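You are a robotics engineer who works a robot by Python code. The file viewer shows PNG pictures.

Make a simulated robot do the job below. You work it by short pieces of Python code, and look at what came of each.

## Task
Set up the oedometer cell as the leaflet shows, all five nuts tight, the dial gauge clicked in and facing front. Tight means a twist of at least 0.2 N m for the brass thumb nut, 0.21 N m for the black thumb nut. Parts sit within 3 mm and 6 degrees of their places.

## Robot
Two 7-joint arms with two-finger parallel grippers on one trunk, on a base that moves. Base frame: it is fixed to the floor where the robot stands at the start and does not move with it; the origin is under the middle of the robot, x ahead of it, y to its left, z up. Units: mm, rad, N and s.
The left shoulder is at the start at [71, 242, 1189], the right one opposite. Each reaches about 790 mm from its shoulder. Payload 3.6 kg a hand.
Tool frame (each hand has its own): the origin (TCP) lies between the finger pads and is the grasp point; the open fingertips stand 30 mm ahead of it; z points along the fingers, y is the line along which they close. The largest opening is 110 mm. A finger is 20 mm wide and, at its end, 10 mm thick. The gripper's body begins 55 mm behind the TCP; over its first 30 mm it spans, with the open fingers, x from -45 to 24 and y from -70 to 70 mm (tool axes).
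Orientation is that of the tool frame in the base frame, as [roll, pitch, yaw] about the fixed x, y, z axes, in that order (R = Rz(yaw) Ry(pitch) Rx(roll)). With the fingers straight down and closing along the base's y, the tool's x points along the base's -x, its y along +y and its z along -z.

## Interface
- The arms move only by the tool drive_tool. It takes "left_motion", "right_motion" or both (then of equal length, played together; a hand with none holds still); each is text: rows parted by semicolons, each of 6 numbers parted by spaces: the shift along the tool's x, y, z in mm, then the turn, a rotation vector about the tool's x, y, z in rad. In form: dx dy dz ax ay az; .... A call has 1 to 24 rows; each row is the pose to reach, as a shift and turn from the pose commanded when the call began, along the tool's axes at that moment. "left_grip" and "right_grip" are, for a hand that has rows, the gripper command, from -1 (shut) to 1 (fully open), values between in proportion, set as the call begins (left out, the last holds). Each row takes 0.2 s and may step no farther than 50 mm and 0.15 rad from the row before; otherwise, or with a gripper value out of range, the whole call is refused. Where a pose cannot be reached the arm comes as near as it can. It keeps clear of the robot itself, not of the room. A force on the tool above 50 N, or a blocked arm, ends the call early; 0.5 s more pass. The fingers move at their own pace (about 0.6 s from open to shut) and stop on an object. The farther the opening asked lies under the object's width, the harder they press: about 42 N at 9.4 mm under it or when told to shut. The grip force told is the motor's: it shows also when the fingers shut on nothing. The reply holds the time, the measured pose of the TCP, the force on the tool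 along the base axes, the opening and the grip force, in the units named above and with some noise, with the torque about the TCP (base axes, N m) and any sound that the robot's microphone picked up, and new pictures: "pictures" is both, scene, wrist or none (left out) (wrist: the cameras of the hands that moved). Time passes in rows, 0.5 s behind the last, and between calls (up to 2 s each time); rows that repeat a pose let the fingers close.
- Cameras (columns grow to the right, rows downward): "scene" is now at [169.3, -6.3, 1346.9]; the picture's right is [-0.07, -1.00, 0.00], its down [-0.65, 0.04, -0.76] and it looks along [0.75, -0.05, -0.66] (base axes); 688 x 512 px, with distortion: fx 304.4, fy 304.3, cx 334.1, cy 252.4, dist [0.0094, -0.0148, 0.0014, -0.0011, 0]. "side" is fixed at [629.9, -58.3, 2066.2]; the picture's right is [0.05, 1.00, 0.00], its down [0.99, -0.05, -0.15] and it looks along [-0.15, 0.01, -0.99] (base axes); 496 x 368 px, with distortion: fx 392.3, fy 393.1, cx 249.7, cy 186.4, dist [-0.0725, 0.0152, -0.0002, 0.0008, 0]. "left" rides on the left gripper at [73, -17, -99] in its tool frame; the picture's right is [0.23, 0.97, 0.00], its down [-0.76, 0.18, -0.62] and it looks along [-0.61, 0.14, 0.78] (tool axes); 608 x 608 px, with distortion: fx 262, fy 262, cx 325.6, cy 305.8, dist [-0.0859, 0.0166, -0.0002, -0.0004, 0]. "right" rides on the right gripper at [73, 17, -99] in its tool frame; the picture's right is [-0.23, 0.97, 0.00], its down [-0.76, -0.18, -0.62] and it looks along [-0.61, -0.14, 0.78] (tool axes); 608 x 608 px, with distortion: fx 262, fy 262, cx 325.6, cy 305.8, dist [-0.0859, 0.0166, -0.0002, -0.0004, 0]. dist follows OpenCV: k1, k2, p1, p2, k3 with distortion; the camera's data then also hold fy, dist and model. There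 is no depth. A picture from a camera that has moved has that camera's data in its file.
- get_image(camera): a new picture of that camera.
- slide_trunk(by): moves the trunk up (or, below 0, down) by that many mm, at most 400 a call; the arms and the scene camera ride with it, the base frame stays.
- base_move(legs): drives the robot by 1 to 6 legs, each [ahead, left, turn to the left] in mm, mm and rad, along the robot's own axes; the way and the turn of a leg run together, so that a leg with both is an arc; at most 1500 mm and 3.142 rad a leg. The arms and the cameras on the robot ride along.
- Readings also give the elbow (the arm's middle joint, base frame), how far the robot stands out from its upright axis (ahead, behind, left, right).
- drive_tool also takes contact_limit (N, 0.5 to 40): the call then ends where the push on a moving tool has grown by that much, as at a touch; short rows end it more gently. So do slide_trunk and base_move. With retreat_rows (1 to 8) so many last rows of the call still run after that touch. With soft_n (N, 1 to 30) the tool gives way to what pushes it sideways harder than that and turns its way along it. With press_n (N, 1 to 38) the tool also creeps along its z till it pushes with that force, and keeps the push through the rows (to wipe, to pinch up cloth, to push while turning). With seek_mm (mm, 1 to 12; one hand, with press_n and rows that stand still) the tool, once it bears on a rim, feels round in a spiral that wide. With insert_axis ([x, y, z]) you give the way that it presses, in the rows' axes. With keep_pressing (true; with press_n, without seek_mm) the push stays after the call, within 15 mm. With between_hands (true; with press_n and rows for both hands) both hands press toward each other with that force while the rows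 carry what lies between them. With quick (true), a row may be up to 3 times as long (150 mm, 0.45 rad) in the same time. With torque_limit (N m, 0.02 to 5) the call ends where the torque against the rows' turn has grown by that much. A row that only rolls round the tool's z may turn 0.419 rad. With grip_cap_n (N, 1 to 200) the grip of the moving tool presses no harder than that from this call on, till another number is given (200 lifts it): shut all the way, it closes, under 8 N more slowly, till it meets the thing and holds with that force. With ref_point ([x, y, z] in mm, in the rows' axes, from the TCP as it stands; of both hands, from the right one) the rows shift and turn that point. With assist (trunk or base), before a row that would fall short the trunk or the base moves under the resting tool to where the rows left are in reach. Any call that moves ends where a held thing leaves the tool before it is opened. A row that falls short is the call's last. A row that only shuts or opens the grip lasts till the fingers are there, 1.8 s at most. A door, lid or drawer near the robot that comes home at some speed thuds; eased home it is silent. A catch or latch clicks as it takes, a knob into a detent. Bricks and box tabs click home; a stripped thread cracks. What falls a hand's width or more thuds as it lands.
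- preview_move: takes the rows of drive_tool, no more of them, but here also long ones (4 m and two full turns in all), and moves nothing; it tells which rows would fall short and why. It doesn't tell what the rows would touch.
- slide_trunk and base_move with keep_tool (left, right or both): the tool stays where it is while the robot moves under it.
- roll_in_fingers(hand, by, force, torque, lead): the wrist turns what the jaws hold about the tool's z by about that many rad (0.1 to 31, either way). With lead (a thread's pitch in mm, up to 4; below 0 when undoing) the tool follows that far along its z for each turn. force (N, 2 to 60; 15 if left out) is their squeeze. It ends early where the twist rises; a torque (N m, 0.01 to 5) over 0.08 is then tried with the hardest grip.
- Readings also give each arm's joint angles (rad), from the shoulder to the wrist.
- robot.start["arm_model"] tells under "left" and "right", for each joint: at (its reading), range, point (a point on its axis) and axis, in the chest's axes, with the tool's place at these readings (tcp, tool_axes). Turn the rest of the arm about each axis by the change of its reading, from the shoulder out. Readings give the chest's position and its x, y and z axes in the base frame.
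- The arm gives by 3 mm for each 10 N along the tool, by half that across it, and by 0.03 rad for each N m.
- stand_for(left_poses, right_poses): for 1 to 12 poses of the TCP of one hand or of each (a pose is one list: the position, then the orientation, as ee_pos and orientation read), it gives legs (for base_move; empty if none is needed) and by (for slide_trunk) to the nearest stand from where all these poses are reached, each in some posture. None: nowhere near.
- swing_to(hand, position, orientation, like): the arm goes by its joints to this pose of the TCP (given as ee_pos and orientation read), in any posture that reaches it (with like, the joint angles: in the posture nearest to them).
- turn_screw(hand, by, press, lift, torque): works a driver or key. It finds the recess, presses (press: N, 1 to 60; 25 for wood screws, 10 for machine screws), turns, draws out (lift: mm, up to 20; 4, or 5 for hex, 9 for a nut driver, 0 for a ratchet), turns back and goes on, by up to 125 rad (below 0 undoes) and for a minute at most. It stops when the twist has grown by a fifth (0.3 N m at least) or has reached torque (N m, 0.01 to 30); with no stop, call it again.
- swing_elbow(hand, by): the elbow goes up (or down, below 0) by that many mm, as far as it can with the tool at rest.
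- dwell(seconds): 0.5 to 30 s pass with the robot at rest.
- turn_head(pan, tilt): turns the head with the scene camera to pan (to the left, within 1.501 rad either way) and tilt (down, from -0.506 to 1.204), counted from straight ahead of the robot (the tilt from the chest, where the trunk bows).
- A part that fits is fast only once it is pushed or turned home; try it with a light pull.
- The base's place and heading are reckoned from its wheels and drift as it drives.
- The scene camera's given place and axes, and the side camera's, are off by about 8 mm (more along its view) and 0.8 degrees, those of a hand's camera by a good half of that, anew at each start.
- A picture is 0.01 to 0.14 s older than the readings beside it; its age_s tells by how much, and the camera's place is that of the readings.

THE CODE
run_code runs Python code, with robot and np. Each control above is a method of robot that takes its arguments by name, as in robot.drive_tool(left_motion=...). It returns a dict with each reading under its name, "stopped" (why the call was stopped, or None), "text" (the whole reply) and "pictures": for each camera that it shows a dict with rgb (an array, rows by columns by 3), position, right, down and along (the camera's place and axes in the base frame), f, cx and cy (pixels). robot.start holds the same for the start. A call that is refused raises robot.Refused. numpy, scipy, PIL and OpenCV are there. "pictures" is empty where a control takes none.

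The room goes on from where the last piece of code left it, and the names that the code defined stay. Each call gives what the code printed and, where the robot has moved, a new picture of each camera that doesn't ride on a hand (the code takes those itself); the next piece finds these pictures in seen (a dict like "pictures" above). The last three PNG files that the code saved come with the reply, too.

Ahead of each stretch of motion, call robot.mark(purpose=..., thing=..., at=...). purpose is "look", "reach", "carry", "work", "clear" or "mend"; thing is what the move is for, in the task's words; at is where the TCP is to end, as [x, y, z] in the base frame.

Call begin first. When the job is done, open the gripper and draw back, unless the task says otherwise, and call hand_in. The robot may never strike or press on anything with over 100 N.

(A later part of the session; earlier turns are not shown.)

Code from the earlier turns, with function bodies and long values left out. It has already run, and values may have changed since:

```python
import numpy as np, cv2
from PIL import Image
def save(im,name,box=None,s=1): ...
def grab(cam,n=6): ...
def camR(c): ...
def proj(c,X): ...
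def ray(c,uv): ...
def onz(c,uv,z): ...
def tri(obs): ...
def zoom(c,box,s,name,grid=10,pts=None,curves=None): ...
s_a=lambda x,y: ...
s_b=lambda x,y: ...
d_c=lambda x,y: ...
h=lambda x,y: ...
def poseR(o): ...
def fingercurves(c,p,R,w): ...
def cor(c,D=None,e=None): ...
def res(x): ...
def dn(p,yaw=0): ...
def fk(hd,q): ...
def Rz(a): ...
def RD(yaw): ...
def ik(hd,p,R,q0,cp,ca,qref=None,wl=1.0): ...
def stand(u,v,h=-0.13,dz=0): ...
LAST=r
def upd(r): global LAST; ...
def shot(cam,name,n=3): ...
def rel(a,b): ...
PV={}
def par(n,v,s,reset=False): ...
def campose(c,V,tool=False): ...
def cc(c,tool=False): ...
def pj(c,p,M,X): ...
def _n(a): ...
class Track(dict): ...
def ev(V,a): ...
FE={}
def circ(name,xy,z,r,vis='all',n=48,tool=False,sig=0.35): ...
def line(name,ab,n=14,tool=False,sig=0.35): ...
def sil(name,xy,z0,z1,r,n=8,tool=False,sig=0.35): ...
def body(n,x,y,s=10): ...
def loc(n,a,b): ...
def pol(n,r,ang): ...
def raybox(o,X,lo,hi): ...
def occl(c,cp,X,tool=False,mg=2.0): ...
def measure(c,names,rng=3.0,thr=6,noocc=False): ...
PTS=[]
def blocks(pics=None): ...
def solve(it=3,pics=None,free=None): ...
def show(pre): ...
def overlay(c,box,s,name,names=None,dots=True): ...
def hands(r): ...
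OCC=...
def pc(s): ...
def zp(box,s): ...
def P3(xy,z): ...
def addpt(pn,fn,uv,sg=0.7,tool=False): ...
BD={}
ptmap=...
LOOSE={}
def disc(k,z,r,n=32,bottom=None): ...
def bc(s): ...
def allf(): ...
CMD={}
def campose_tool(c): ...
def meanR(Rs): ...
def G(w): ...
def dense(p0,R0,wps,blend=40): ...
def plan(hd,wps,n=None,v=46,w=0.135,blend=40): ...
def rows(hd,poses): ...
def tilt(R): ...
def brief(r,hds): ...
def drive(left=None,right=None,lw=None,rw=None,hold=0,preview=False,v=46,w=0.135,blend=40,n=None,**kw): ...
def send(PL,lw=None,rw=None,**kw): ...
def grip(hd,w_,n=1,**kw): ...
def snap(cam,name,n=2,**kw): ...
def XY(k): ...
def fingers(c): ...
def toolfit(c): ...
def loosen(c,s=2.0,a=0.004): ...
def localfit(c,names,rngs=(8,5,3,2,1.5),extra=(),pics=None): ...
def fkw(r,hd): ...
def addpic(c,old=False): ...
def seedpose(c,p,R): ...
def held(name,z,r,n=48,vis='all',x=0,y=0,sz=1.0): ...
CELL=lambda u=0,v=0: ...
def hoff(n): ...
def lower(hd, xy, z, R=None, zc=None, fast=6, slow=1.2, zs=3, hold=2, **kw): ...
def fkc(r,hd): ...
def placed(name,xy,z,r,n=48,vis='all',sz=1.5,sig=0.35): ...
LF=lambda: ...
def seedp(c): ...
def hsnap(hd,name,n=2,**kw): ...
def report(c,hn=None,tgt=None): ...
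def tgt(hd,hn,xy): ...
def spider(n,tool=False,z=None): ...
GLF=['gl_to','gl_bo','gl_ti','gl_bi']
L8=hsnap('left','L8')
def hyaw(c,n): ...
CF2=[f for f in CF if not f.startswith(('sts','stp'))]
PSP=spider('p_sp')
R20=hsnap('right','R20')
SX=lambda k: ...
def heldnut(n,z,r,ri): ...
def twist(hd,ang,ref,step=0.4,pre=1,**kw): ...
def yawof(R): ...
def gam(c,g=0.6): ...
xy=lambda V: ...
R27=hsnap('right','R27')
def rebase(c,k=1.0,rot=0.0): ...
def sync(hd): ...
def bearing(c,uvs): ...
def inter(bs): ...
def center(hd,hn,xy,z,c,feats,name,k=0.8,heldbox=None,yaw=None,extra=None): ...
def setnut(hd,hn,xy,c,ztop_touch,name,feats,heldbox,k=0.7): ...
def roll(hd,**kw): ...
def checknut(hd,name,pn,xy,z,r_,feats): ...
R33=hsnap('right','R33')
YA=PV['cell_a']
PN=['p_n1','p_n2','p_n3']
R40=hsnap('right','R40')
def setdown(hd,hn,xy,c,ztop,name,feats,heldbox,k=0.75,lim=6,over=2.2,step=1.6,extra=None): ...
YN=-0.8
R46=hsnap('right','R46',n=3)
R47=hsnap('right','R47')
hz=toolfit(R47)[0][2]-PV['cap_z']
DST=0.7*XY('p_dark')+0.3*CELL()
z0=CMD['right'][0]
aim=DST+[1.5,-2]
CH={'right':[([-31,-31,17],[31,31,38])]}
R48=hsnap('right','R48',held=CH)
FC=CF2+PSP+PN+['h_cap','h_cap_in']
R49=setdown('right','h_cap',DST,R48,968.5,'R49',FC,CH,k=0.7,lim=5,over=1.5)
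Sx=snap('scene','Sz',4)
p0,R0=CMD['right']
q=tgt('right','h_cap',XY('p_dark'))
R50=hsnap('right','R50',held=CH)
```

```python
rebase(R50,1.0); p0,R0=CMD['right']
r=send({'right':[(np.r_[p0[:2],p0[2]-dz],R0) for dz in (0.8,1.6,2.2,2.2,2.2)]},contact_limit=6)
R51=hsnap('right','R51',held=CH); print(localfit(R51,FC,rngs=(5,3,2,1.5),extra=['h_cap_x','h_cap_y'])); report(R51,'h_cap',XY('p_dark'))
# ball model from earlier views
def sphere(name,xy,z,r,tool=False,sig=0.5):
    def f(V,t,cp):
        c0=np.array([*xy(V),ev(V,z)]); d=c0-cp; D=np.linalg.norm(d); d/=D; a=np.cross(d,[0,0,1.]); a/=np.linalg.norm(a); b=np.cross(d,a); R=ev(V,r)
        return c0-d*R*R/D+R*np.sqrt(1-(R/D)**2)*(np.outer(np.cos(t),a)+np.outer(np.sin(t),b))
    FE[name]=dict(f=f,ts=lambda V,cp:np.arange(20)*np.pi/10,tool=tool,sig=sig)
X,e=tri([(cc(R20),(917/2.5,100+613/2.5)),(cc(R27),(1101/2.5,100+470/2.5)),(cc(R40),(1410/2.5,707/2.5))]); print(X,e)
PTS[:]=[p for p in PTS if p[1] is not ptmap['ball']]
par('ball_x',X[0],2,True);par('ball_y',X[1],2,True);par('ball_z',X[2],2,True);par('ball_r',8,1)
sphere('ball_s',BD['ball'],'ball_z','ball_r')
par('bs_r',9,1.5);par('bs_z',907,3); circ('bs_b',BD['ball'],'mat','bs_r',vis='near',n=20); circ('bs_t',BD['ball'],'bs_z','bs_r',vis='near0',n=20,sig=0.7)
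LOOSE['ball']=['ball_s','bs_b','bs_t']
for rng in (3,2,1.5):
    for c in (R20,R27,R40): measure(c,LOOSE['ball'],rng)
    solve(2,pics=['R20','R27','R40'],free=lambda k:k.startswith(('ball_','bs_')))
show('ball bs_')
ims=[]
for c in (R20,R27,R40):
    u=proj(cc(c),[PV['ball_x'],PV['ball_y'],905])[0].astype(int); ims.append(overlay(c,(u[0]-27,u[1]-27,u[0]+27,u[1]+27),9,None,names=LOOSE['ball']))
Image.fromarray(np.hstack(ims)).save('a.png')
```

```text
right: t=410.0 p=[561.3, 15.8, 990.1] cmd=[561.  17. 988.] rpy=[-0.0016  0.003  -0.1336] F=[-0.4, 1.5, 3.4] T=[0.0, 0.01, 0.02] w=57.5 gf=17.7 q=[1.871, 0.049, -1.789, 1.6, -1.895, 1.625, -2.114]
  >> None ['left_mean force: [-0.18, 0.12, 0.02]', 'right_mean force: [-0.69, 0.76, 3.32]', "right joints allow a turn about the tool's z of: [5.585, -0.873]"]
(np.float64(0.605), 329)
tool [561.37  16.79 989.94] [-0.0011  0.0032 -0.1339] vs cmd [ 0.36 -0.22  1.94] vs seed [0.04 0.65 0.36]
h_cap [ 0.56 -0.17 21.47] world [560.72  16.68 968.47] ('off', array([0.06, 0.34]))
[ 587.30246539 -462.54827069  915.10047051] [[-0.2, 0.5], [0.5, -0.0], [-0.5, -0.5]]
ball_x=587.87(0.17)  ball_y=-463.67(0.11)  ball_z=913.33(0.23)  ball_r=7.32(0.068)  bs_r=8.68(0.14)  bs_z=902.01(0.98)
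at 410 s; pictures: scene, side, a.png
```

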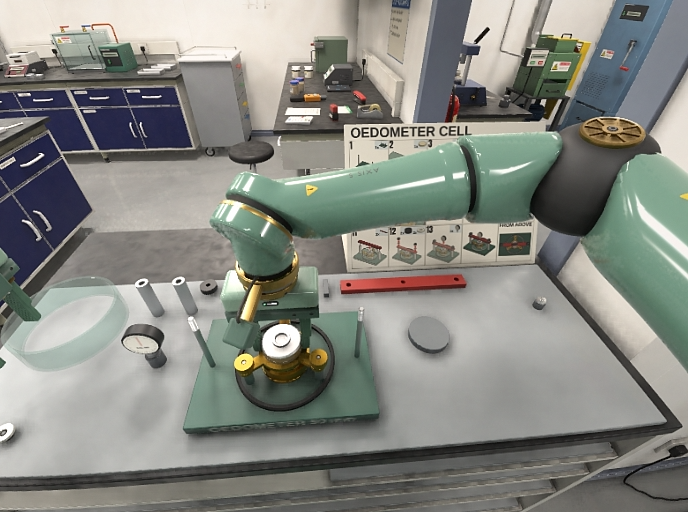

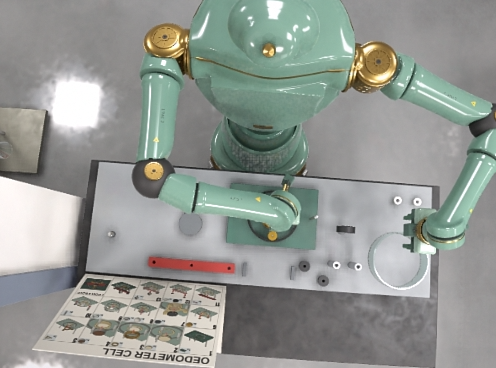

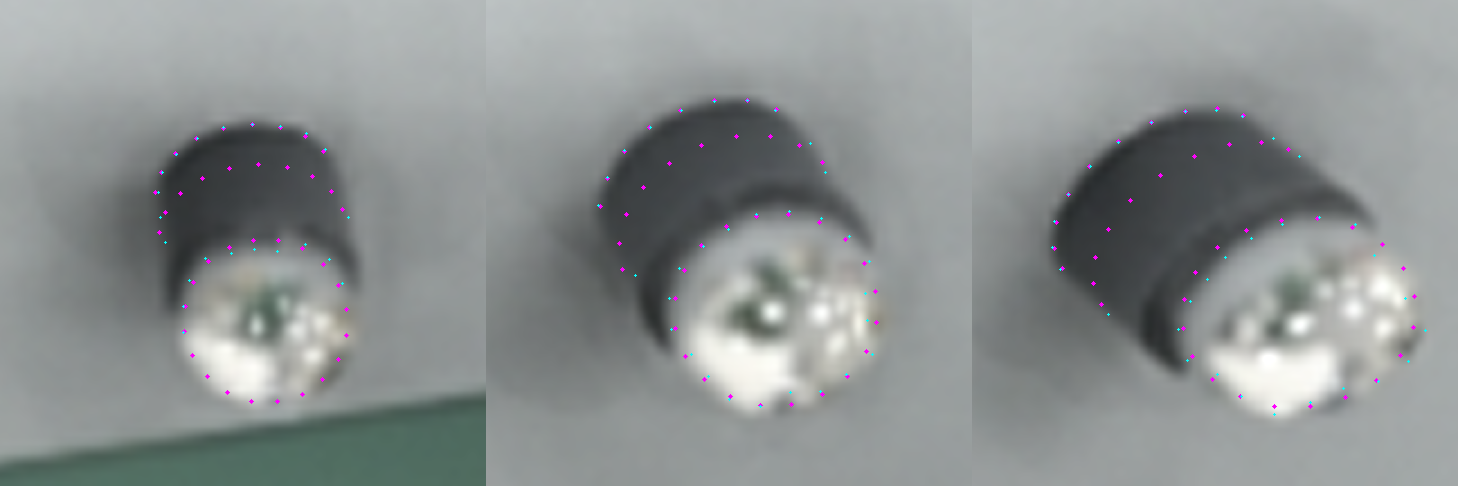

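```python
robot.mark(purpose='clear',thing='loading cap',at=[*DST,1080])
grip('right',68)
R52=hsnap('right','R52')
placed('p_cap',DST,968.5,'cap_r',sz=0.4); circ('p_cap_in',lambda V:(V['p_cap_x'],V['p_cap_y']),lambda V:V['p_cap_z']+(V['cap_z2']-V['cap_z']),'cap_ri',n=24)
PC=['p_cap','p_cap_in']
OCC.append((lambda V:(V['p_cap_x'],V['p_cap_y']),955,968,29))
print(localfit(R52,CF2+PSP+PN+PC,rngs=(5,3,2,1.5),extra=['p_cap'])); show('p_cap'); report(R52)
rebase(R52,0.8,rot=0.5)
YN=-1.0
robot.mark(purpose='reach',thing='steel ball',at=[*XY('ball'),941])
z0=CMD['right'][0]
wr=[([*z0[:2],1080],YA),([*XY('ball'),1080],YN),([*XY('ball')+[0,2.5],966],YN)]
drive(right=wr,blend=55); print(LAST['right_elbow'])
R53=hsnap('right','R53',n=4)
print(localfit(R53,LF()+CF2,rngs=(6,4,3,2,1.5))); report(R53)
u=proj(cc(R53),[PV['ball_x'],PV['ball_y'],908])[0].astype(int); bx=(u[0]-30,u[1]-30,u[0]+30,u[1]+30)
Image.fromarray(np.hstack([overlay(R53,bx,12,None,names=LOOSE['ball']),zoom(gam(R53),bx,12,None)])).save('a.png')
```

```text
right: t=411.2 p=[562.2, 15.5, 991.5] cmd=[561.  17. 988.] rpy=[-0.0016  0.005  -0.1336] F=[0.1, -0.1, -0.2] T=[0.0, 0.02, 0.0] w=68.4 gf=0.1 q=[1.873, 0.049, -1.789, 1.599, -1.894, 1.627, -2.115]
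  >> None ['left_mean force: [-0.01, -0.1, 0.11]', 'right_mean force: [-0.06, 0.21, -0.23]', "right joints allow a turn about the tool's z of: [5.585, -0.873]"]
(np.float64(0.57), 375)
p_cap_x=560.59(0.089)  p_cap_y=16.98(0.056)  p_cap_z=969.48(0.14)
tool [561.74  16.43 990.21] [-0.0023  0.004  -0.1341] vs cmd [ 0.72 -0.57  2.2 ] vs seed [ 0.05  0.77 -0.42]
right: t=414.8 p=[589.1, -461.3, 962.9] cmd=[ 587.9 -461.2  966. ] rpy=[-0.0006  0.     -0.9946] F=[0.3, 0.7, 0.0] T=[0.0, -0.03, 0.01] w=68.4 gf=0.0 q=[1.915, 1.056, -1.993, 1.496, -1.922, 1.593, -2.353]
  >> None ["right joints allow a turn about the tool's z of: [5.411, -0.698]"]
[309.7, -506.3, 1216.4]
(np.float64(0.793), 33)
tool [ 589.39 -460.79  962.36] [-0.0003  0.0002 -0.9944] vs cmd [ 1.52  0.38 -3.64] vs seed [ 0.45 -0.33 -0.59]
at 415 s; pictures: scene, side, a.png
```

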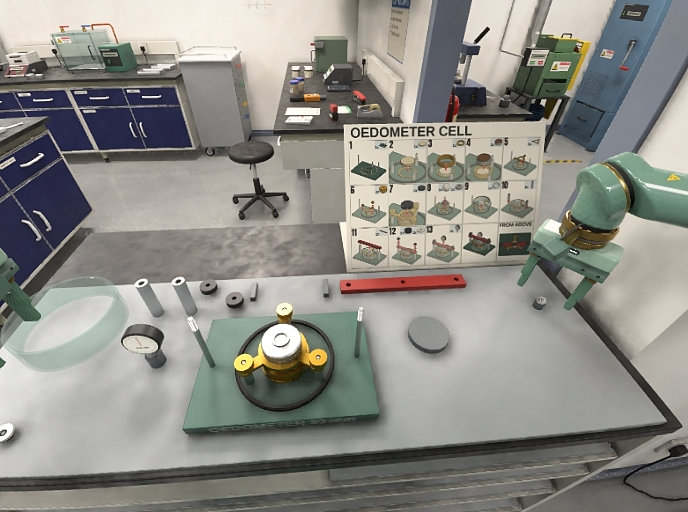

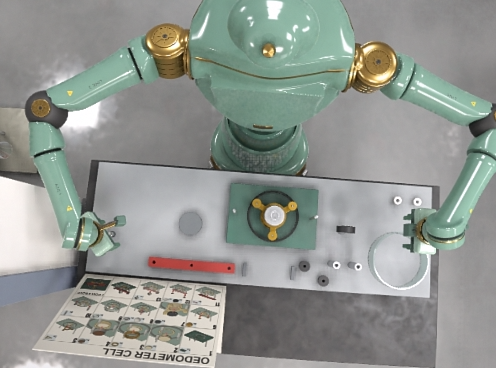

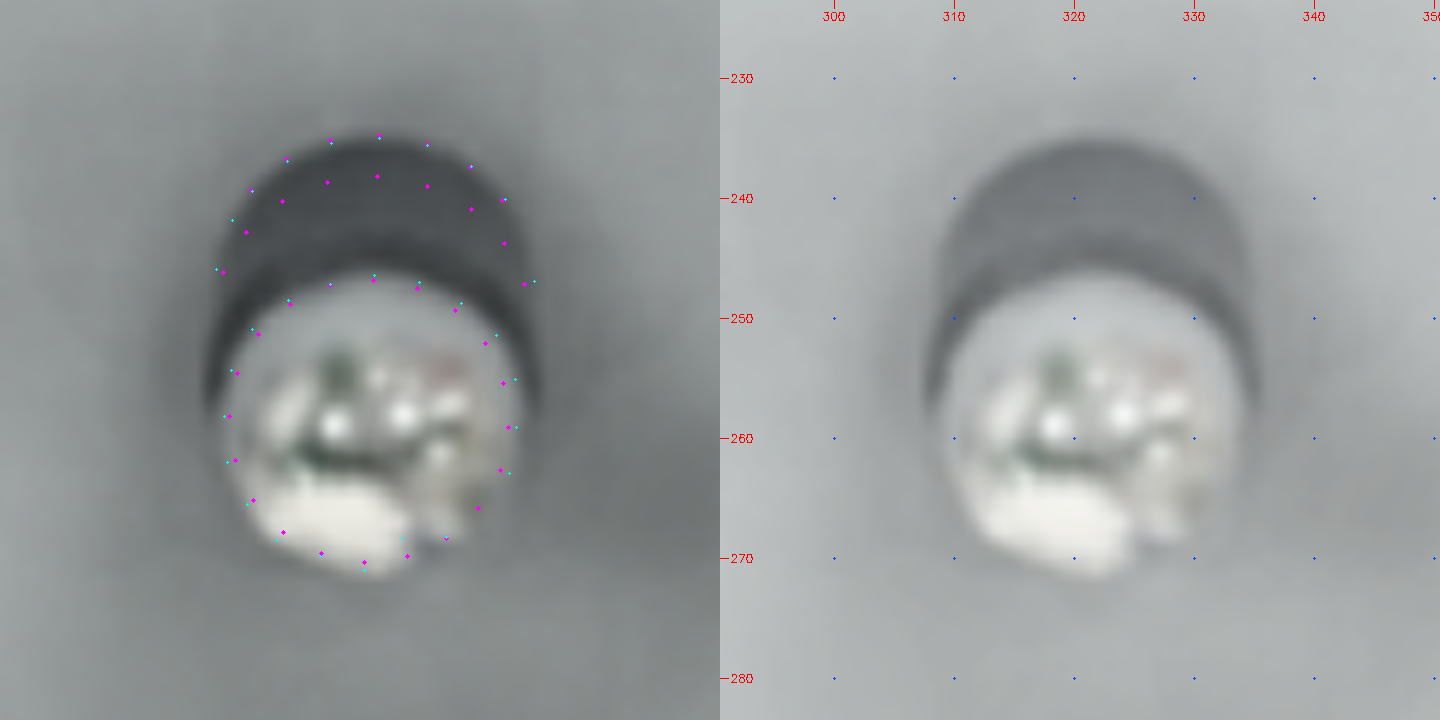

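```python
par('ball_r',8,0.1,True); par('bs_z',909,2,True); par('bs_r',9,0.3,True)
for rng in (1.5,1.2,1.0):
    for c in (R20,R27,R40,R53): measure(c,LOOSE['ball'],rng,thr=2)
    solve(2,pics=['R20','R27','R40','R53'],free=lambda k:k.startswith(('ball_','bs_')) or (k.startswith('e_R53') and len(k)==7))
show('ball bs_'); report(R53)
ims=[]
for c in (R20,R27,R40,R53):
    u=proj(cc(c),[PV['ball_x'],PV['ball_y'],906])[0].astype(int); ims.append(overlay(gam(c),(u[0]-27,u[1]-27,u[0]+27,u[1]+27),12,None,names=LOOSE['ball'],dots=False))
Image.fromarray(np.vstack([np.hstack(ims[:2]),np.hstack(ims[2:])])).save('a.png')
```

```text
ball_x=588.15(0.14)  ball_y=-463.83(0.097)  ball_z=913.26(0.22)  ball_r=7.7921(0.049)  bs_r=8.90(0.11)  bs_z=908.32(0.33)
tool [ 589.44 -460.73  962.42] [-0.0004  0.0001 -0.9947] vs cmd [ 1.57  0.44 -3.58] vs seed [ 0.5  -0.27 -0.53]
at 415 s; pictures: a.png
```

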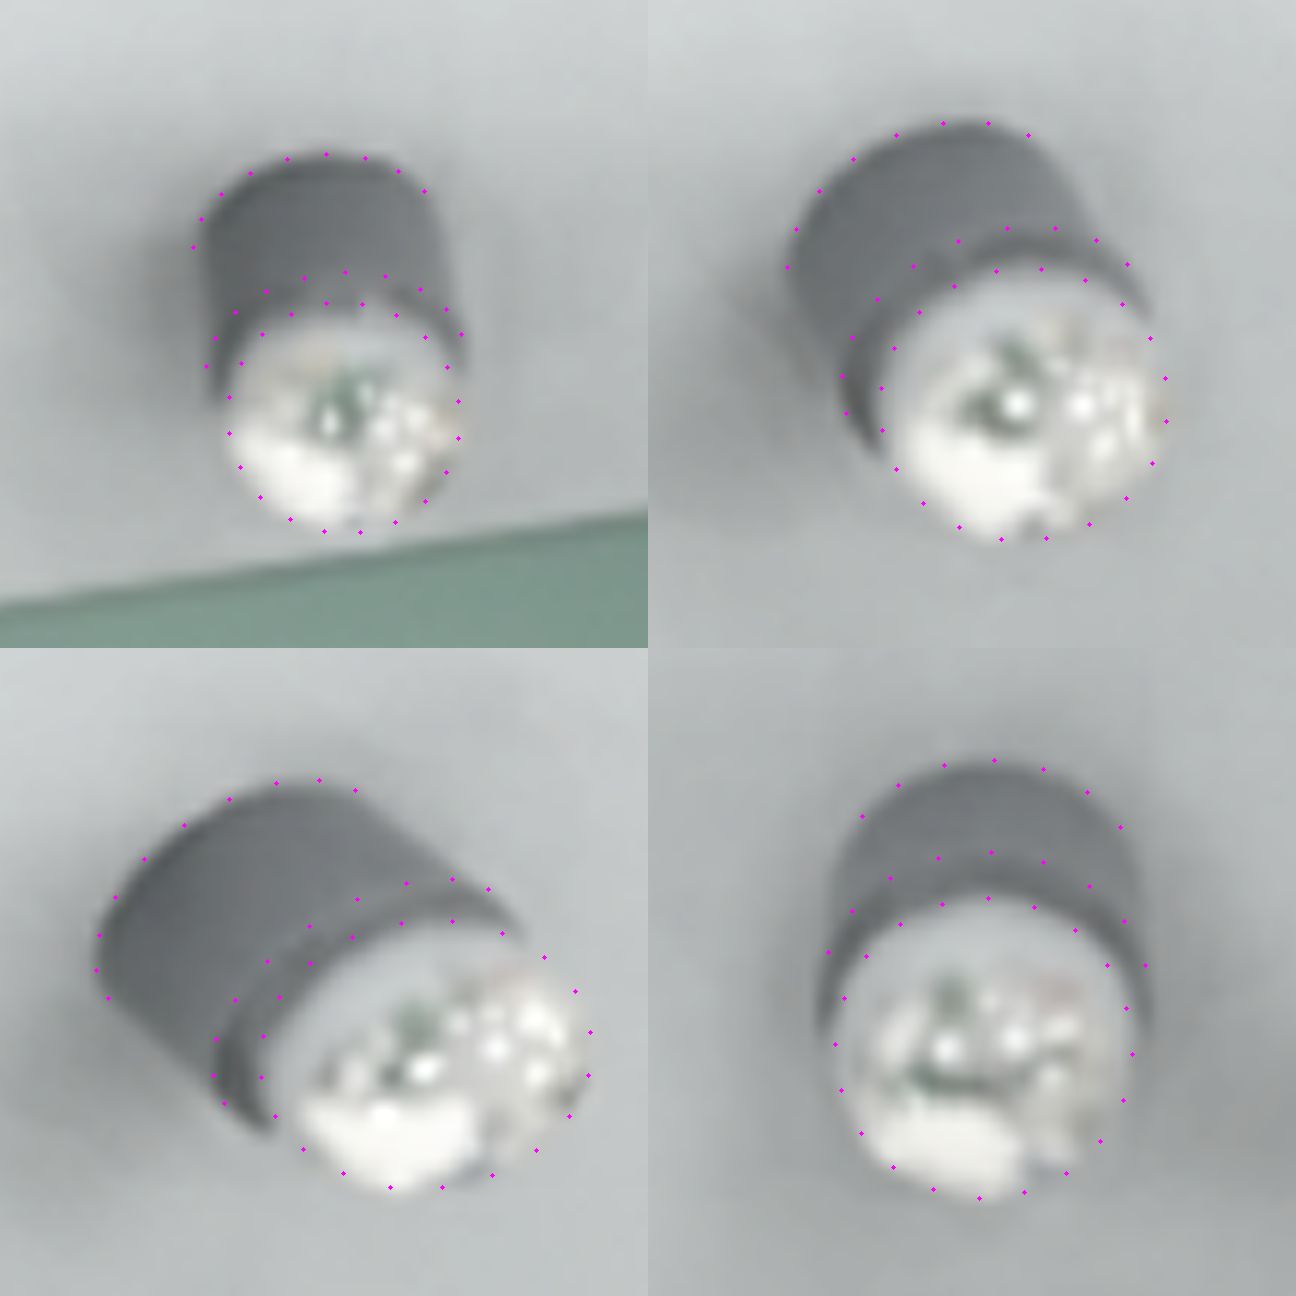

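```python
rebase(R53,0.9)
drive(right=[([*XY('ball'),941.2],YN)],v=14,rw=28)
R54=hsnap('right','R54',n=3); print(localfit(R54,LF(),rngs=(4,3,2,1.5))); report(R54); print(XY('ball'))
overlay(R54,(250,220,400,320),9,'a.png',names=LOOSE['ball']);
```

```text
right: t=415.9 p=[586.4, -464.1, 941.8] cmd=[ 588.2 -463.8  941.2] rpy=[-0.0006  0.     -0.9946] F=[0.4, 0.4, 0.3] T=[0.0, 0.01, -0.03] w=28.4 gf=0.0 q=[1.866, 1.056, -1.991, 1.48, -1.918, 1.541, -2.342]
  >> None ["right joints allow a turn about the tool's z of: [5.411, -0.698]"]
(np.float64(0.434), 40)
tool [ 587.75 -464.58  941.7 ] [ 0.0006  0.0002 -0.9943] vs cmd [-0.41 -0.76  0.5 ] vs seed [ 0.71 -0.13 -0.45]
[ 588.15342865 -463.82580898]
at 416 s; pictures: scene, side, a.png
```

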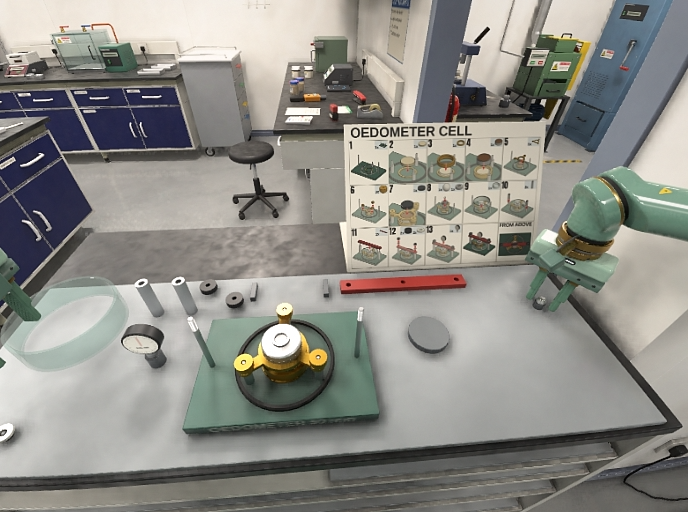

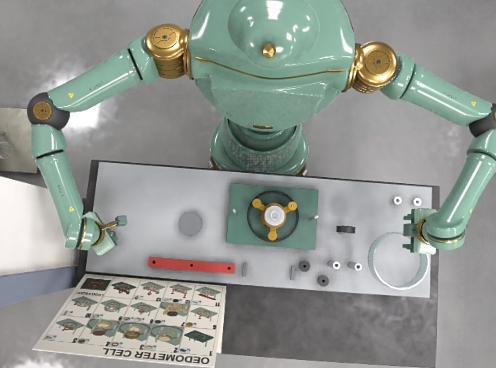

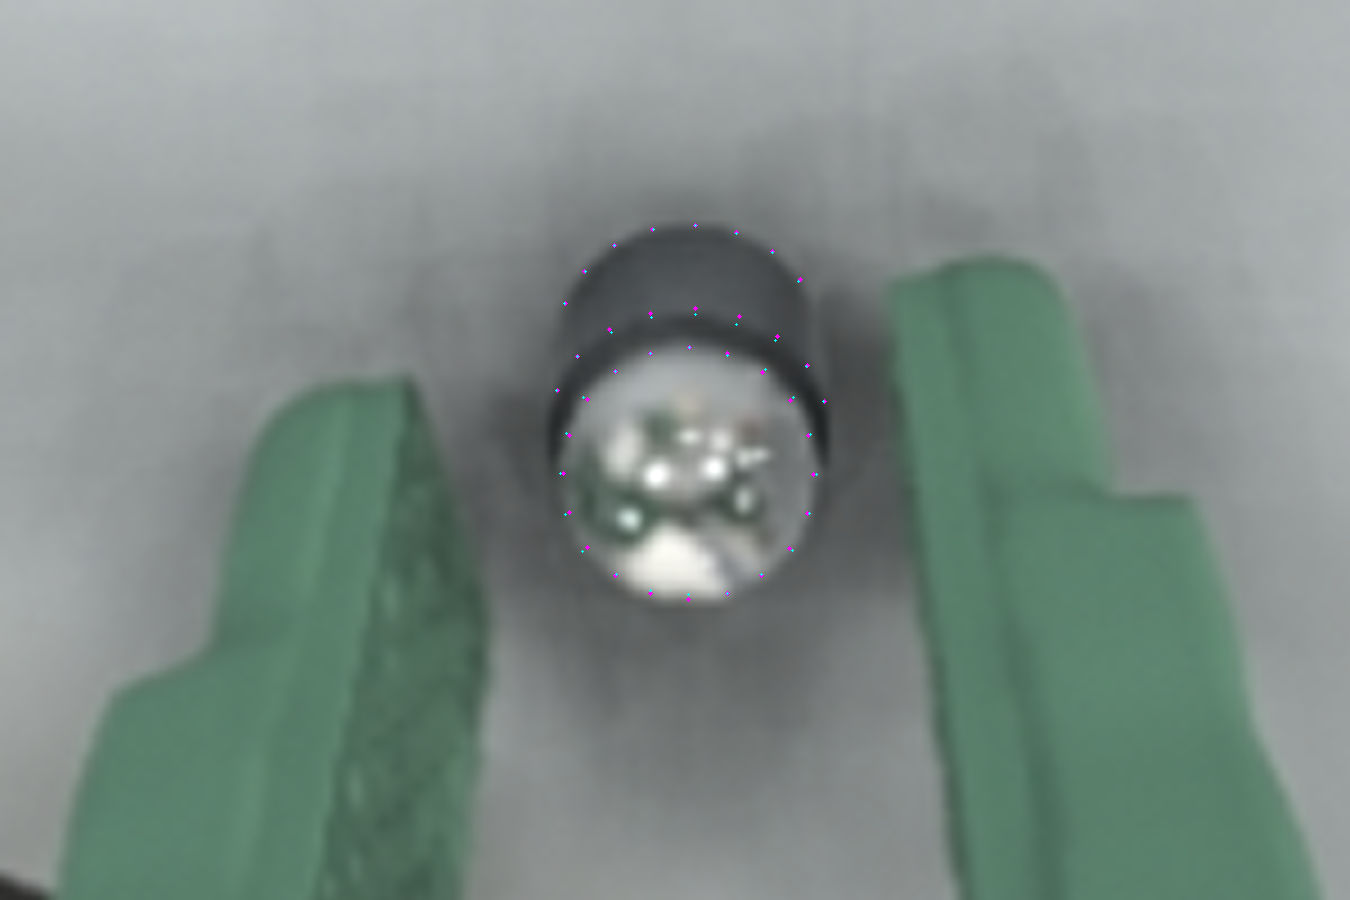

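```python
grip('right',12)
R55=hsnap('right','R55',n=3); print(localfit(R55,['bs_b']+LOOSE['beam'],rngs=(4,3,2,1.5))); report(R55)
overlay(R55,(250,220,400,320),9,'a.png',names=LOOSE['ball']);
```

```text
right: t=416.5 p=[587.8, -465.1, 943.2] cmd=[ 588.2 -463.8  941.2] rpy=[-0.0006  0.     -0.9946] F=[0.5, 0.7, 0.2] T=[0.01, 0.01, 0.02] w=15.1 gf=9.8 q=[1.866, 1.054, -1.99, 1.478, -1.916, 1.541, -2.344]
  >> None ['left_mean force: [0.05, -0.06, 0.08]', 'right_mean force: [0.53, 0.66, 0.11]', "right joints allow a turn about the tool's z of: [5.411, -0.698]"]
(np.float64(0.455), 11)
tool [ 588.36 -464.53  942.4 ] [ 0.0011  0.0011 -0.9937] vs cmd [ 0.2  -0.71  1.2 ] vs seed [ 0.33 -0.37 -0.92]
at 417 s; pictures: scene, side, a.png
```

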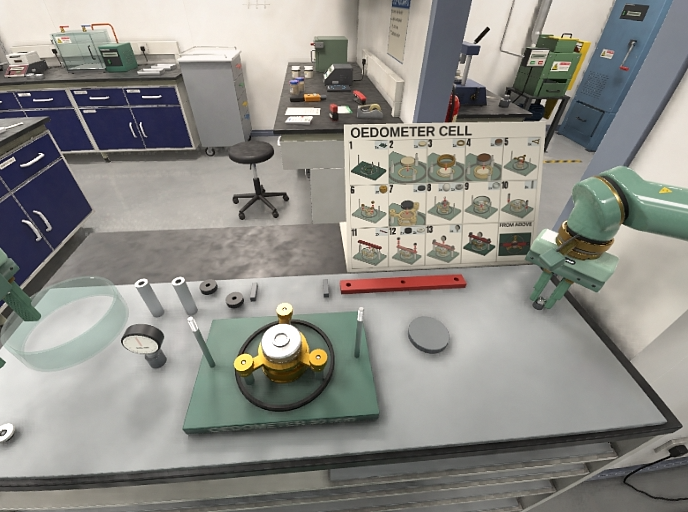

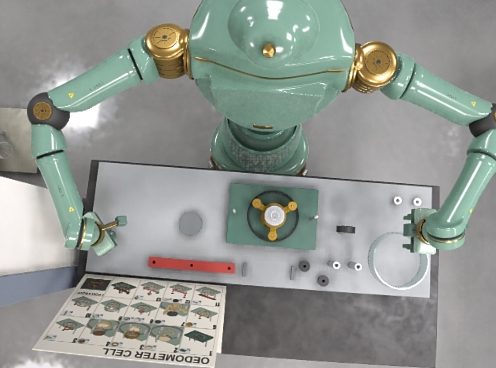

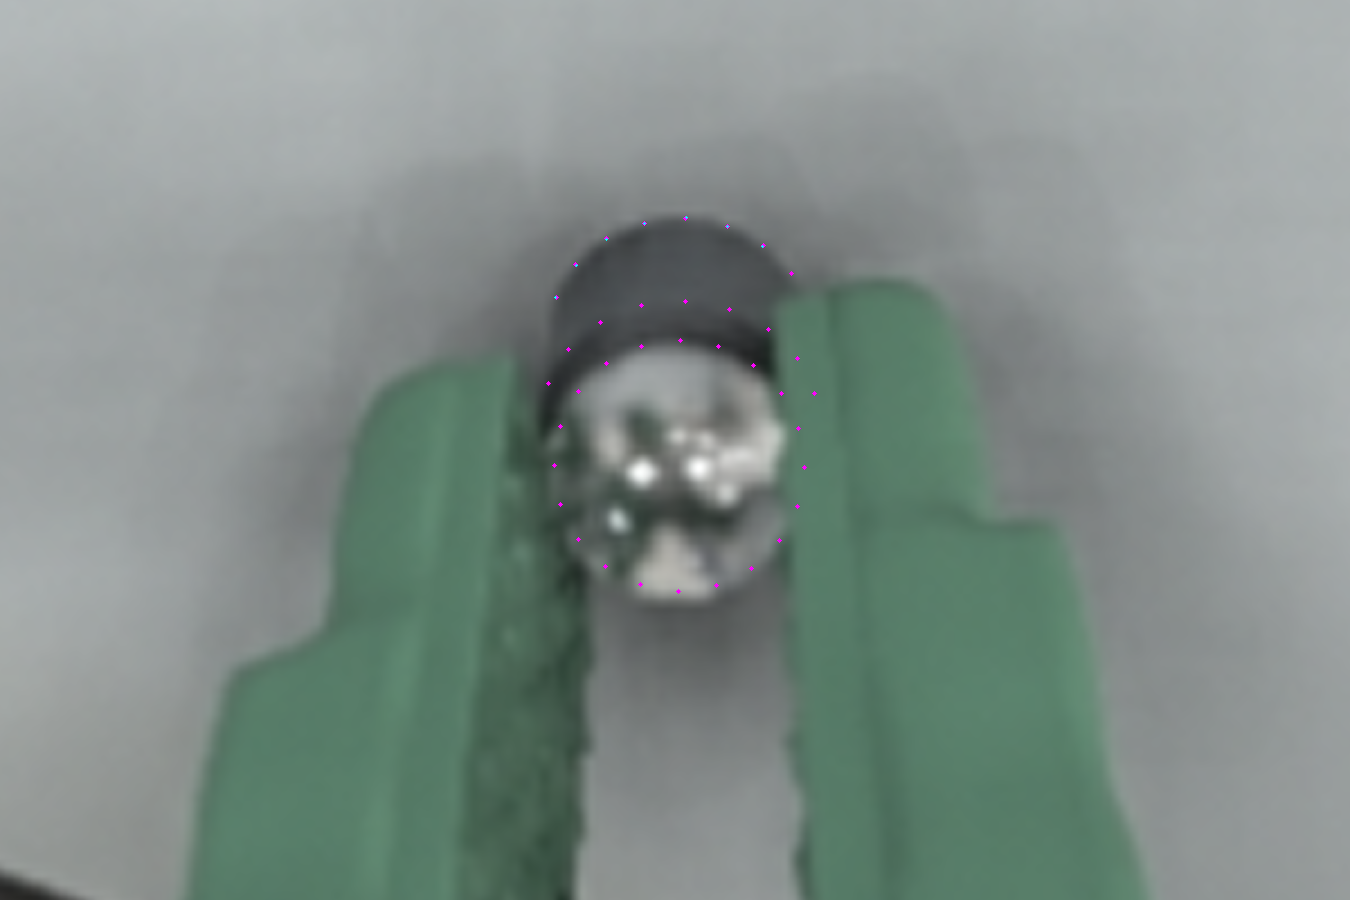

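```python
LOOSE.pop('ball')
rebase(R54,0.7)
DST=XY('p_cap')
robot.mark(purpose='carry',thing='steel ball',at=[*DST,1006])
z0=CMD['right'][0]
aim=DST+[1,-2]
drive(right=[([*z0[:2],1085],None),([*aim,1085],YA-0.03),([*aim,1018],YA)],blend=55)
BH={'right':[([-9,-9,19],[9,9,37])]}
R56=hsnap('right','R56',held=BH,n=3)
par('h_ball_x',0,2,True);par('h_ball_y',-0.3,0.3,True);par('h_ball_z',28.4,0.1,True)
sphere('h_ball',lambda V:(V['h_ball_x'],V['h_ball_y']),'h_ball_z','ball_r',tool=True); FE['h_ball']['noocc']=True
FB=CF2+PSP+PN+PC
print(localfit(R56,FB,rngs=(6,4,3,2,1.5)))
for rng in (2,1.5):
    measure(R55,['h_ball'],rng); solve(2,pics=['R55'],free=lambda k:k.startswith('h_ball'))
report(R56,'h_ball',DST)
overlay(R56,(220,180,430,330),7,'a.png',names=PC+['h_ball']);
```

```text
right: t=420.2 p=[560.9, 11.9, 1022.2] cmd=[ 561.6   15.  1018. ] rpy=[ 0.0016  0.001  -0.1316] F=[0.5, -0.5, -0.1] T=[-0.03, 0.02, 0.0] w=15.1 gf=10.2 q=[1.937, 0.066, -1.761, 1.62, -1.852, 1.662, -2.138]
  >> None ["right joints allow a turn about the tool's z of: [5.585, -0.873]"]
(np.float64(0.528), 346)
tool [ 559.86   13.91 1021.05] [ 0.0025  0.0003 -0.1302] vs cmd [-1.72 -1.07  3.05] vs seed [-0.53  0.98 -0.35]
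h_ball [ 0.67 -0.37 28.4 ] world [559.15  13.7  992.65] ('off', array([-1.43, -3.28]))
at 420 s; pictures: scene, side, a.png
```

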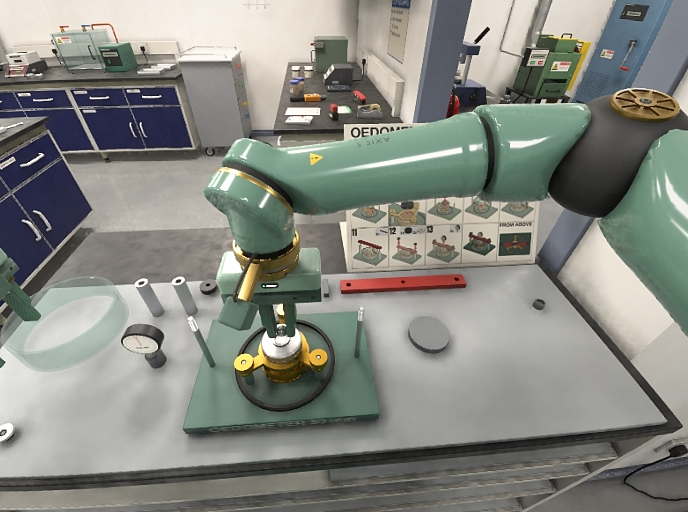

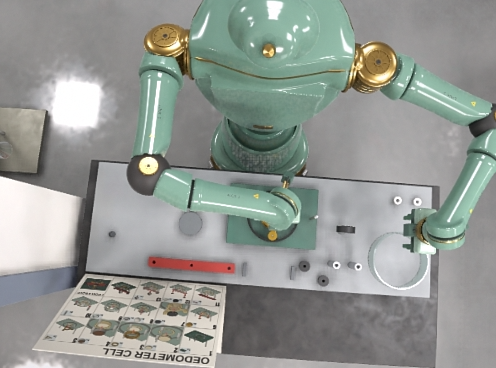

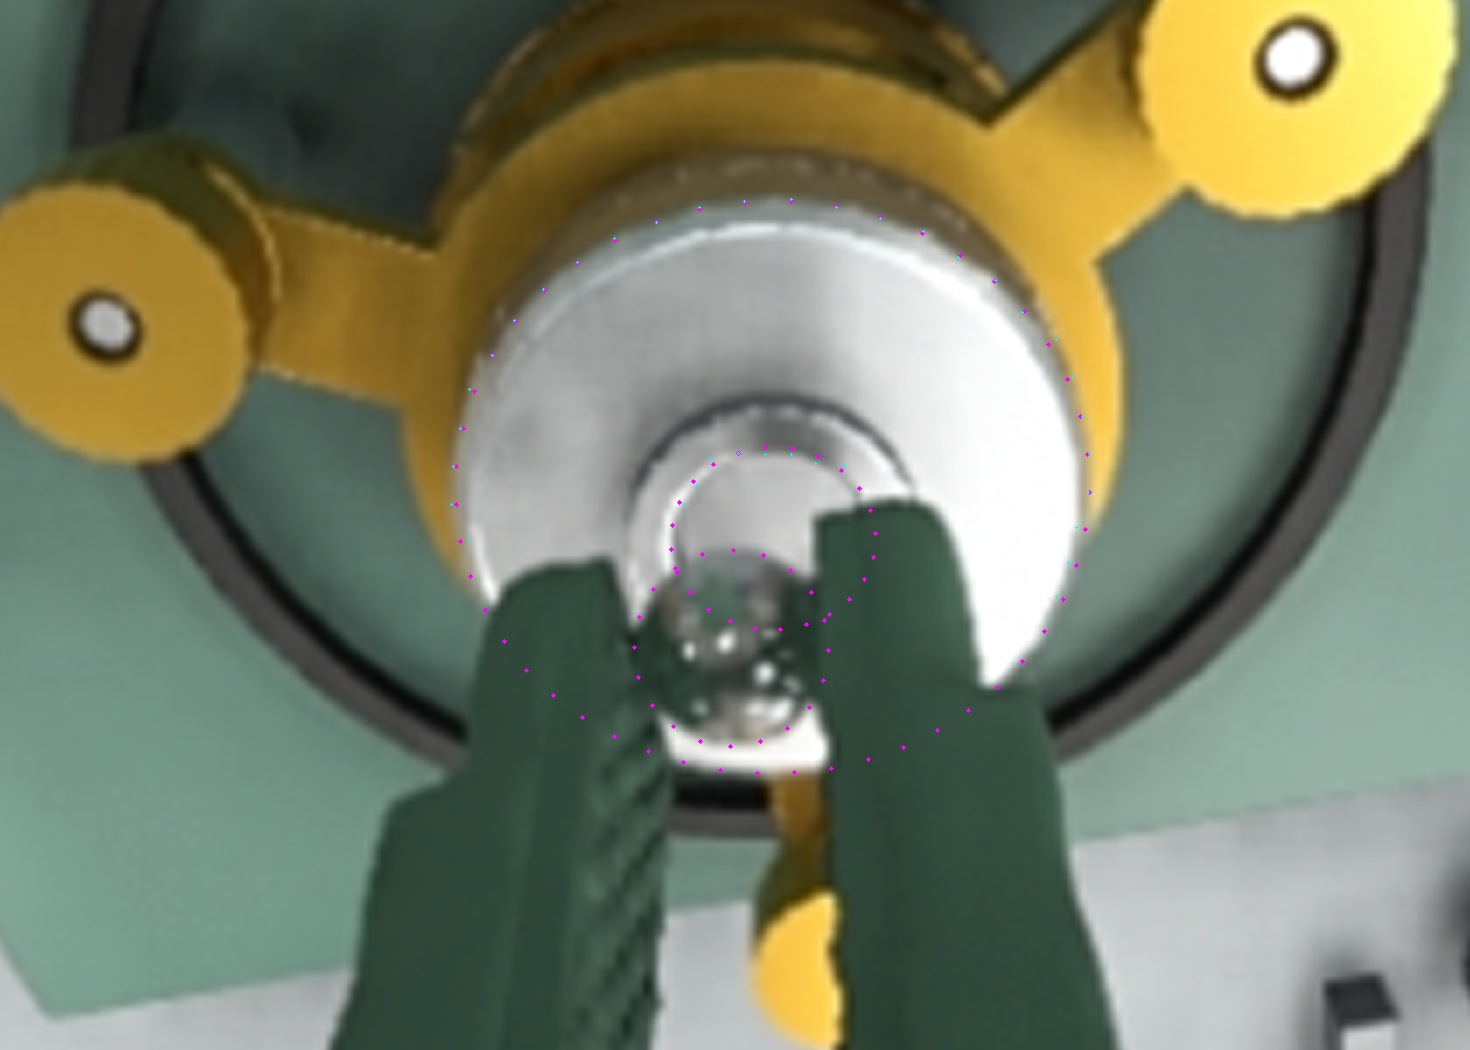

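```python
rebase(R56,1.0); p0,R0=CMD['right']; q=p0[:2]+0.92*(tgt('right','h_ball',DST)-p0[:2])
r=send({'right':[(np.r_[q,z],R0) for z in (1018,1014,1010.5,1008.5,1007.2,1006.2,1005.2,1005.2,1005.2)]},contact_limit=4)
R57=hsnap('right','R57',held=BH,n=3); print(localfit(R57,FB,rngs=(6,4,3,2,1.5))); report(R57,'h_ball',DST)
overlay(R57,(220,180,430,330),7,'a.png',names=PC+['h_ball']);
```

```text
right: t=421.9 p=[562.4, 16.8, 1007.9] cmd=[ 561.2   17.  1007.9] rpy=[ 0.0016  0.001  -0.1316] F=[0.0, -0.7, 2.1] T=[-0.02, -0.02, 0.04] w=14.5 gf=9.5 q=[1.913, 0.052, -1.777, 1.606, -1.866, 1.641, -2.128]
  >> stopped in row 6 (right hand): the force on the tool changed by as much as was asked; the commanded pose now lies on the row's line, as far along as the tool got ["right joints allow a turn about the tool's z of: [5.585, -0.873]", "stopped in row 6 (right hand): the force on the tool changed by as much as was asked; the commanded pose now lies on the row's line, as far along as the tool got"]
(np.float64(0.508), 336)
tool [ 561.4    16.93 1007.62] [ 0.0019  0.0007 -0.1307] vs cmd [ 0.22 -0.06 -0.27] vs seed [-0.44  0.13 -0.19]
h_ball [ 0.67 -0.37 28.4 ] world [560.68  16.7  979.22] ('off', array([ 0.09, -0.27]))
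at 422 s; pictures: scene, side, a.png
```

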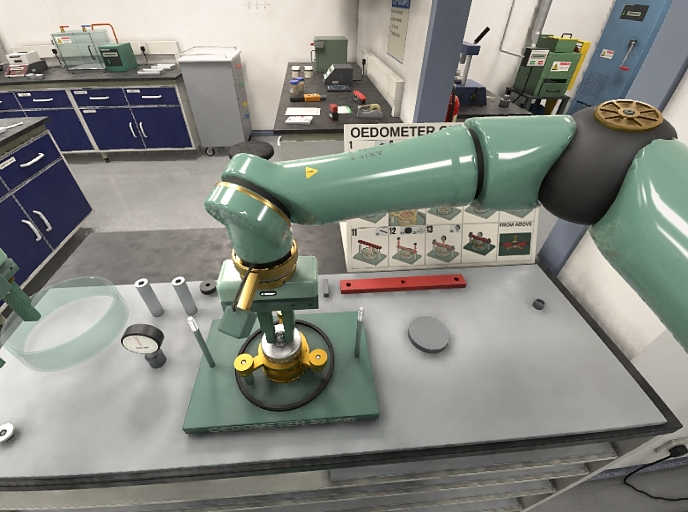

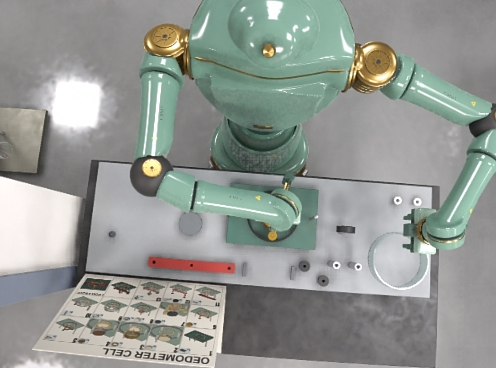

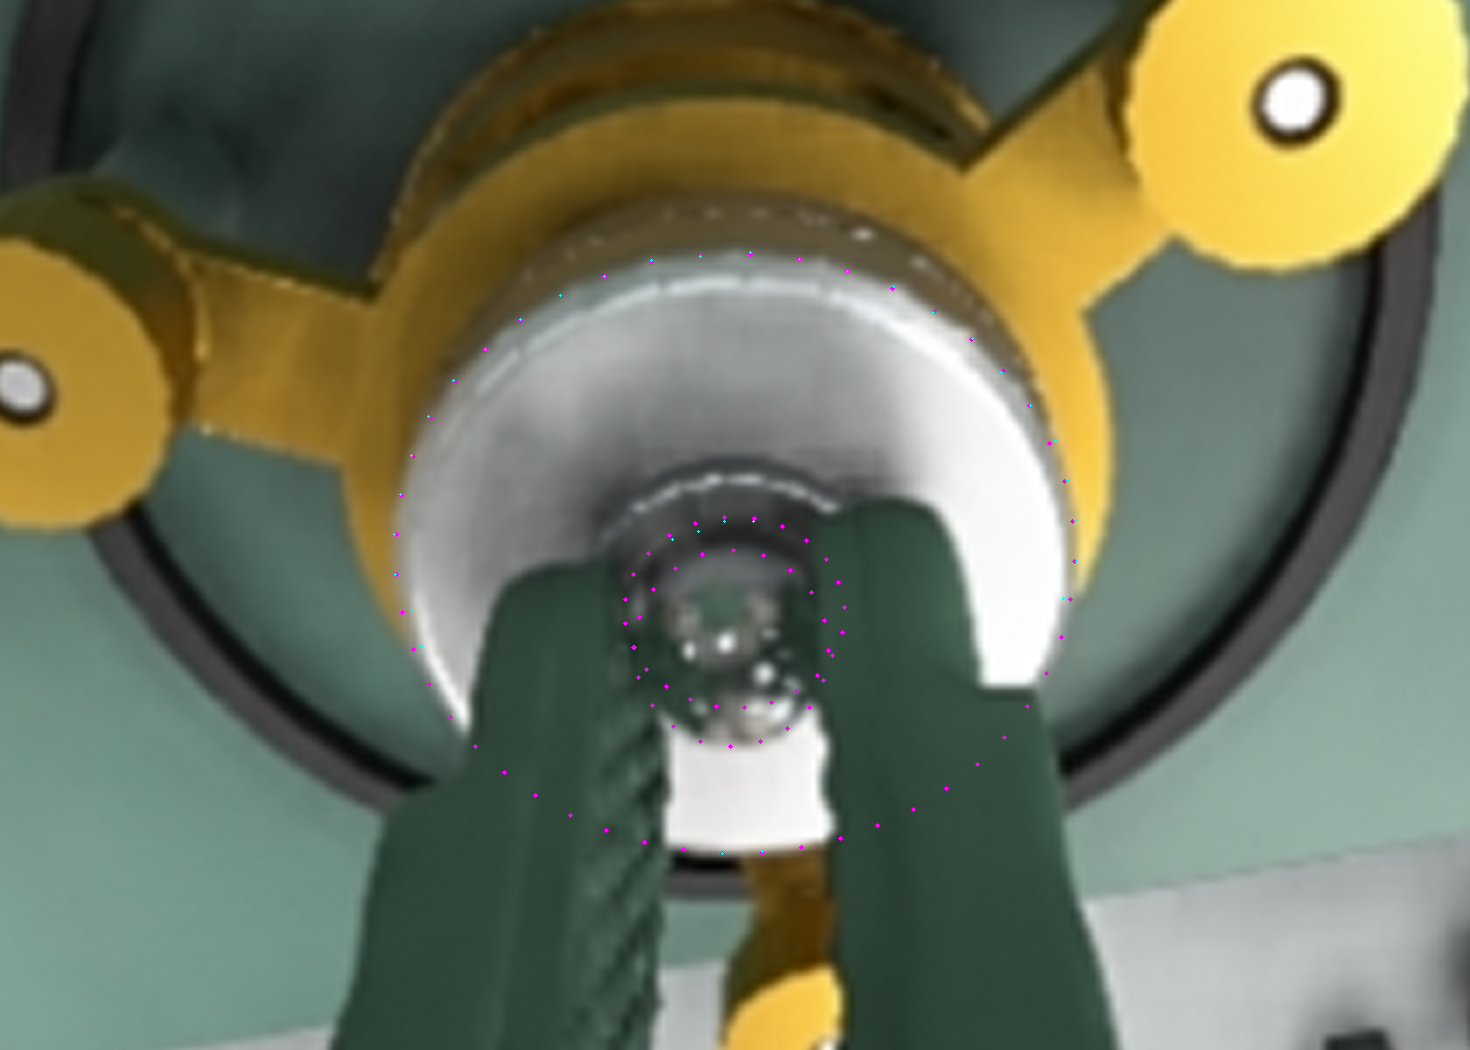

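```python
robot.mark(purpose='clear',thing='steel ball',at=[*DST,1085])
grip('right',27)
R58=hsnap('right','R58',n=3); print(localfit(R58,FB,rngs=(6,4,3,2,1.5))); report(R58)
overlay(R58,(250,200,400,320),7,'b.png',names=['p_cap_in']);
rebase(R58,0.8,rot=0.5); rebase(L8,0.9)
YB=PV['beam_a']-np.pi/2
U=np.array([np.cos(YA),np.sin(YA)]); Vv=np.array([-np.sin(YA),np.cos(YA)])
glp=XY('gl')-79.05*U
z0=CMD['right'][0]
wr=[([*z0[:2],1085],None),([*XY('beam'),1085],YB+0.1),([*XY('beam'),975],YB)]
wl=[([*glp,985],YA-np.pi/2),([*glp,955],YA-np.pi/2)]
drive(left=wl,right=wr,blend=50,preview=True)
robot.mark(purpose='reach',thing='clear cell wall',at=[*glp,955])
drive(left=wl,right=wr,blend=50,lw=24,rw=42); print(LAST['right_elbow'])
L9=hsnap('left','L9',n=3); print(localfit(L9,GLF+LF(),rngs=(5,3,2,1.5))); report(L9)
overlay(L9,(0,0,608,420),2.4,'a.png');
```

```text
right: t=422.4 p=[561.3, 16.6, 1006.0] cmd=[ 561.2   17.  1007.9] rpy=[ 0.0016  0.003  -0.1316] F=[0.2, 0.6, 0.8] T=[-0.01, 0.01, 0.0] w=26.6 gf=0.0 q=[1.911, 0.052, -1.777, 1.607, -1.866, 1.641, -2.126]
  >> None ['left_mean force: [0.23, 0.24, -0.27]', 'right_mean force: [-0.3, 0.08, 1.07]', "right joints allow a turn about the tool's z of: [5.585, -0.873]"]
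(np.float64(0.57), 365)
tool [ 560.95   17.23 1007.01] [ 0.0019  0.0007 -0.1307] vs cmd [-0.23  0.24 -0.88] vs seed [-0.25  0.82  0.13]
15 every row is in reach
left: t=426.0 p=[627.6, 378.6, 954.9] cmd=[628.1 379.6 955. ] rpy=[ 0.0006 -0.004  -1.6986] F=[0.1, 0.1, 0.2] T=[0.01, -0.04, 0.01] w=24.0 gf=0.0 q=[1.414, 1.314, -1.37, 1.831, 2.049, -1.817, -0.48]
right: t=426.0 p=[691.4, -231.1, 975.2] cmd=[ 689.7 -229.6  975. ] rpy=[ 0.0056 -0.003  -1.6996] F=[-0.3, -0.8, 0.6] T=[-0.03, -0.02, -0.02] w=41.9 gf=0.1 q=[1.815, 0.454, -1.845, 1.26, -1.913, 1.651, -1.299]
  >> None ["left joints allow a turn about the tool's z of: [2.618, -3.491]", "right joints allow a turn about the tool's z of: [4.712, -1.745]"]
[446.0, -376.9, 1215.4]
(np.float64(0.738), 94)
tool [627.37 380.02 954.75] [-0.0025 -0.0024 -1.6982] vs cmd [-0.69  0.37 -0.25] vs seed [ 0.38  1.   -0.04]
at 426 s; pictures: scene, side, b.png, a.png
```

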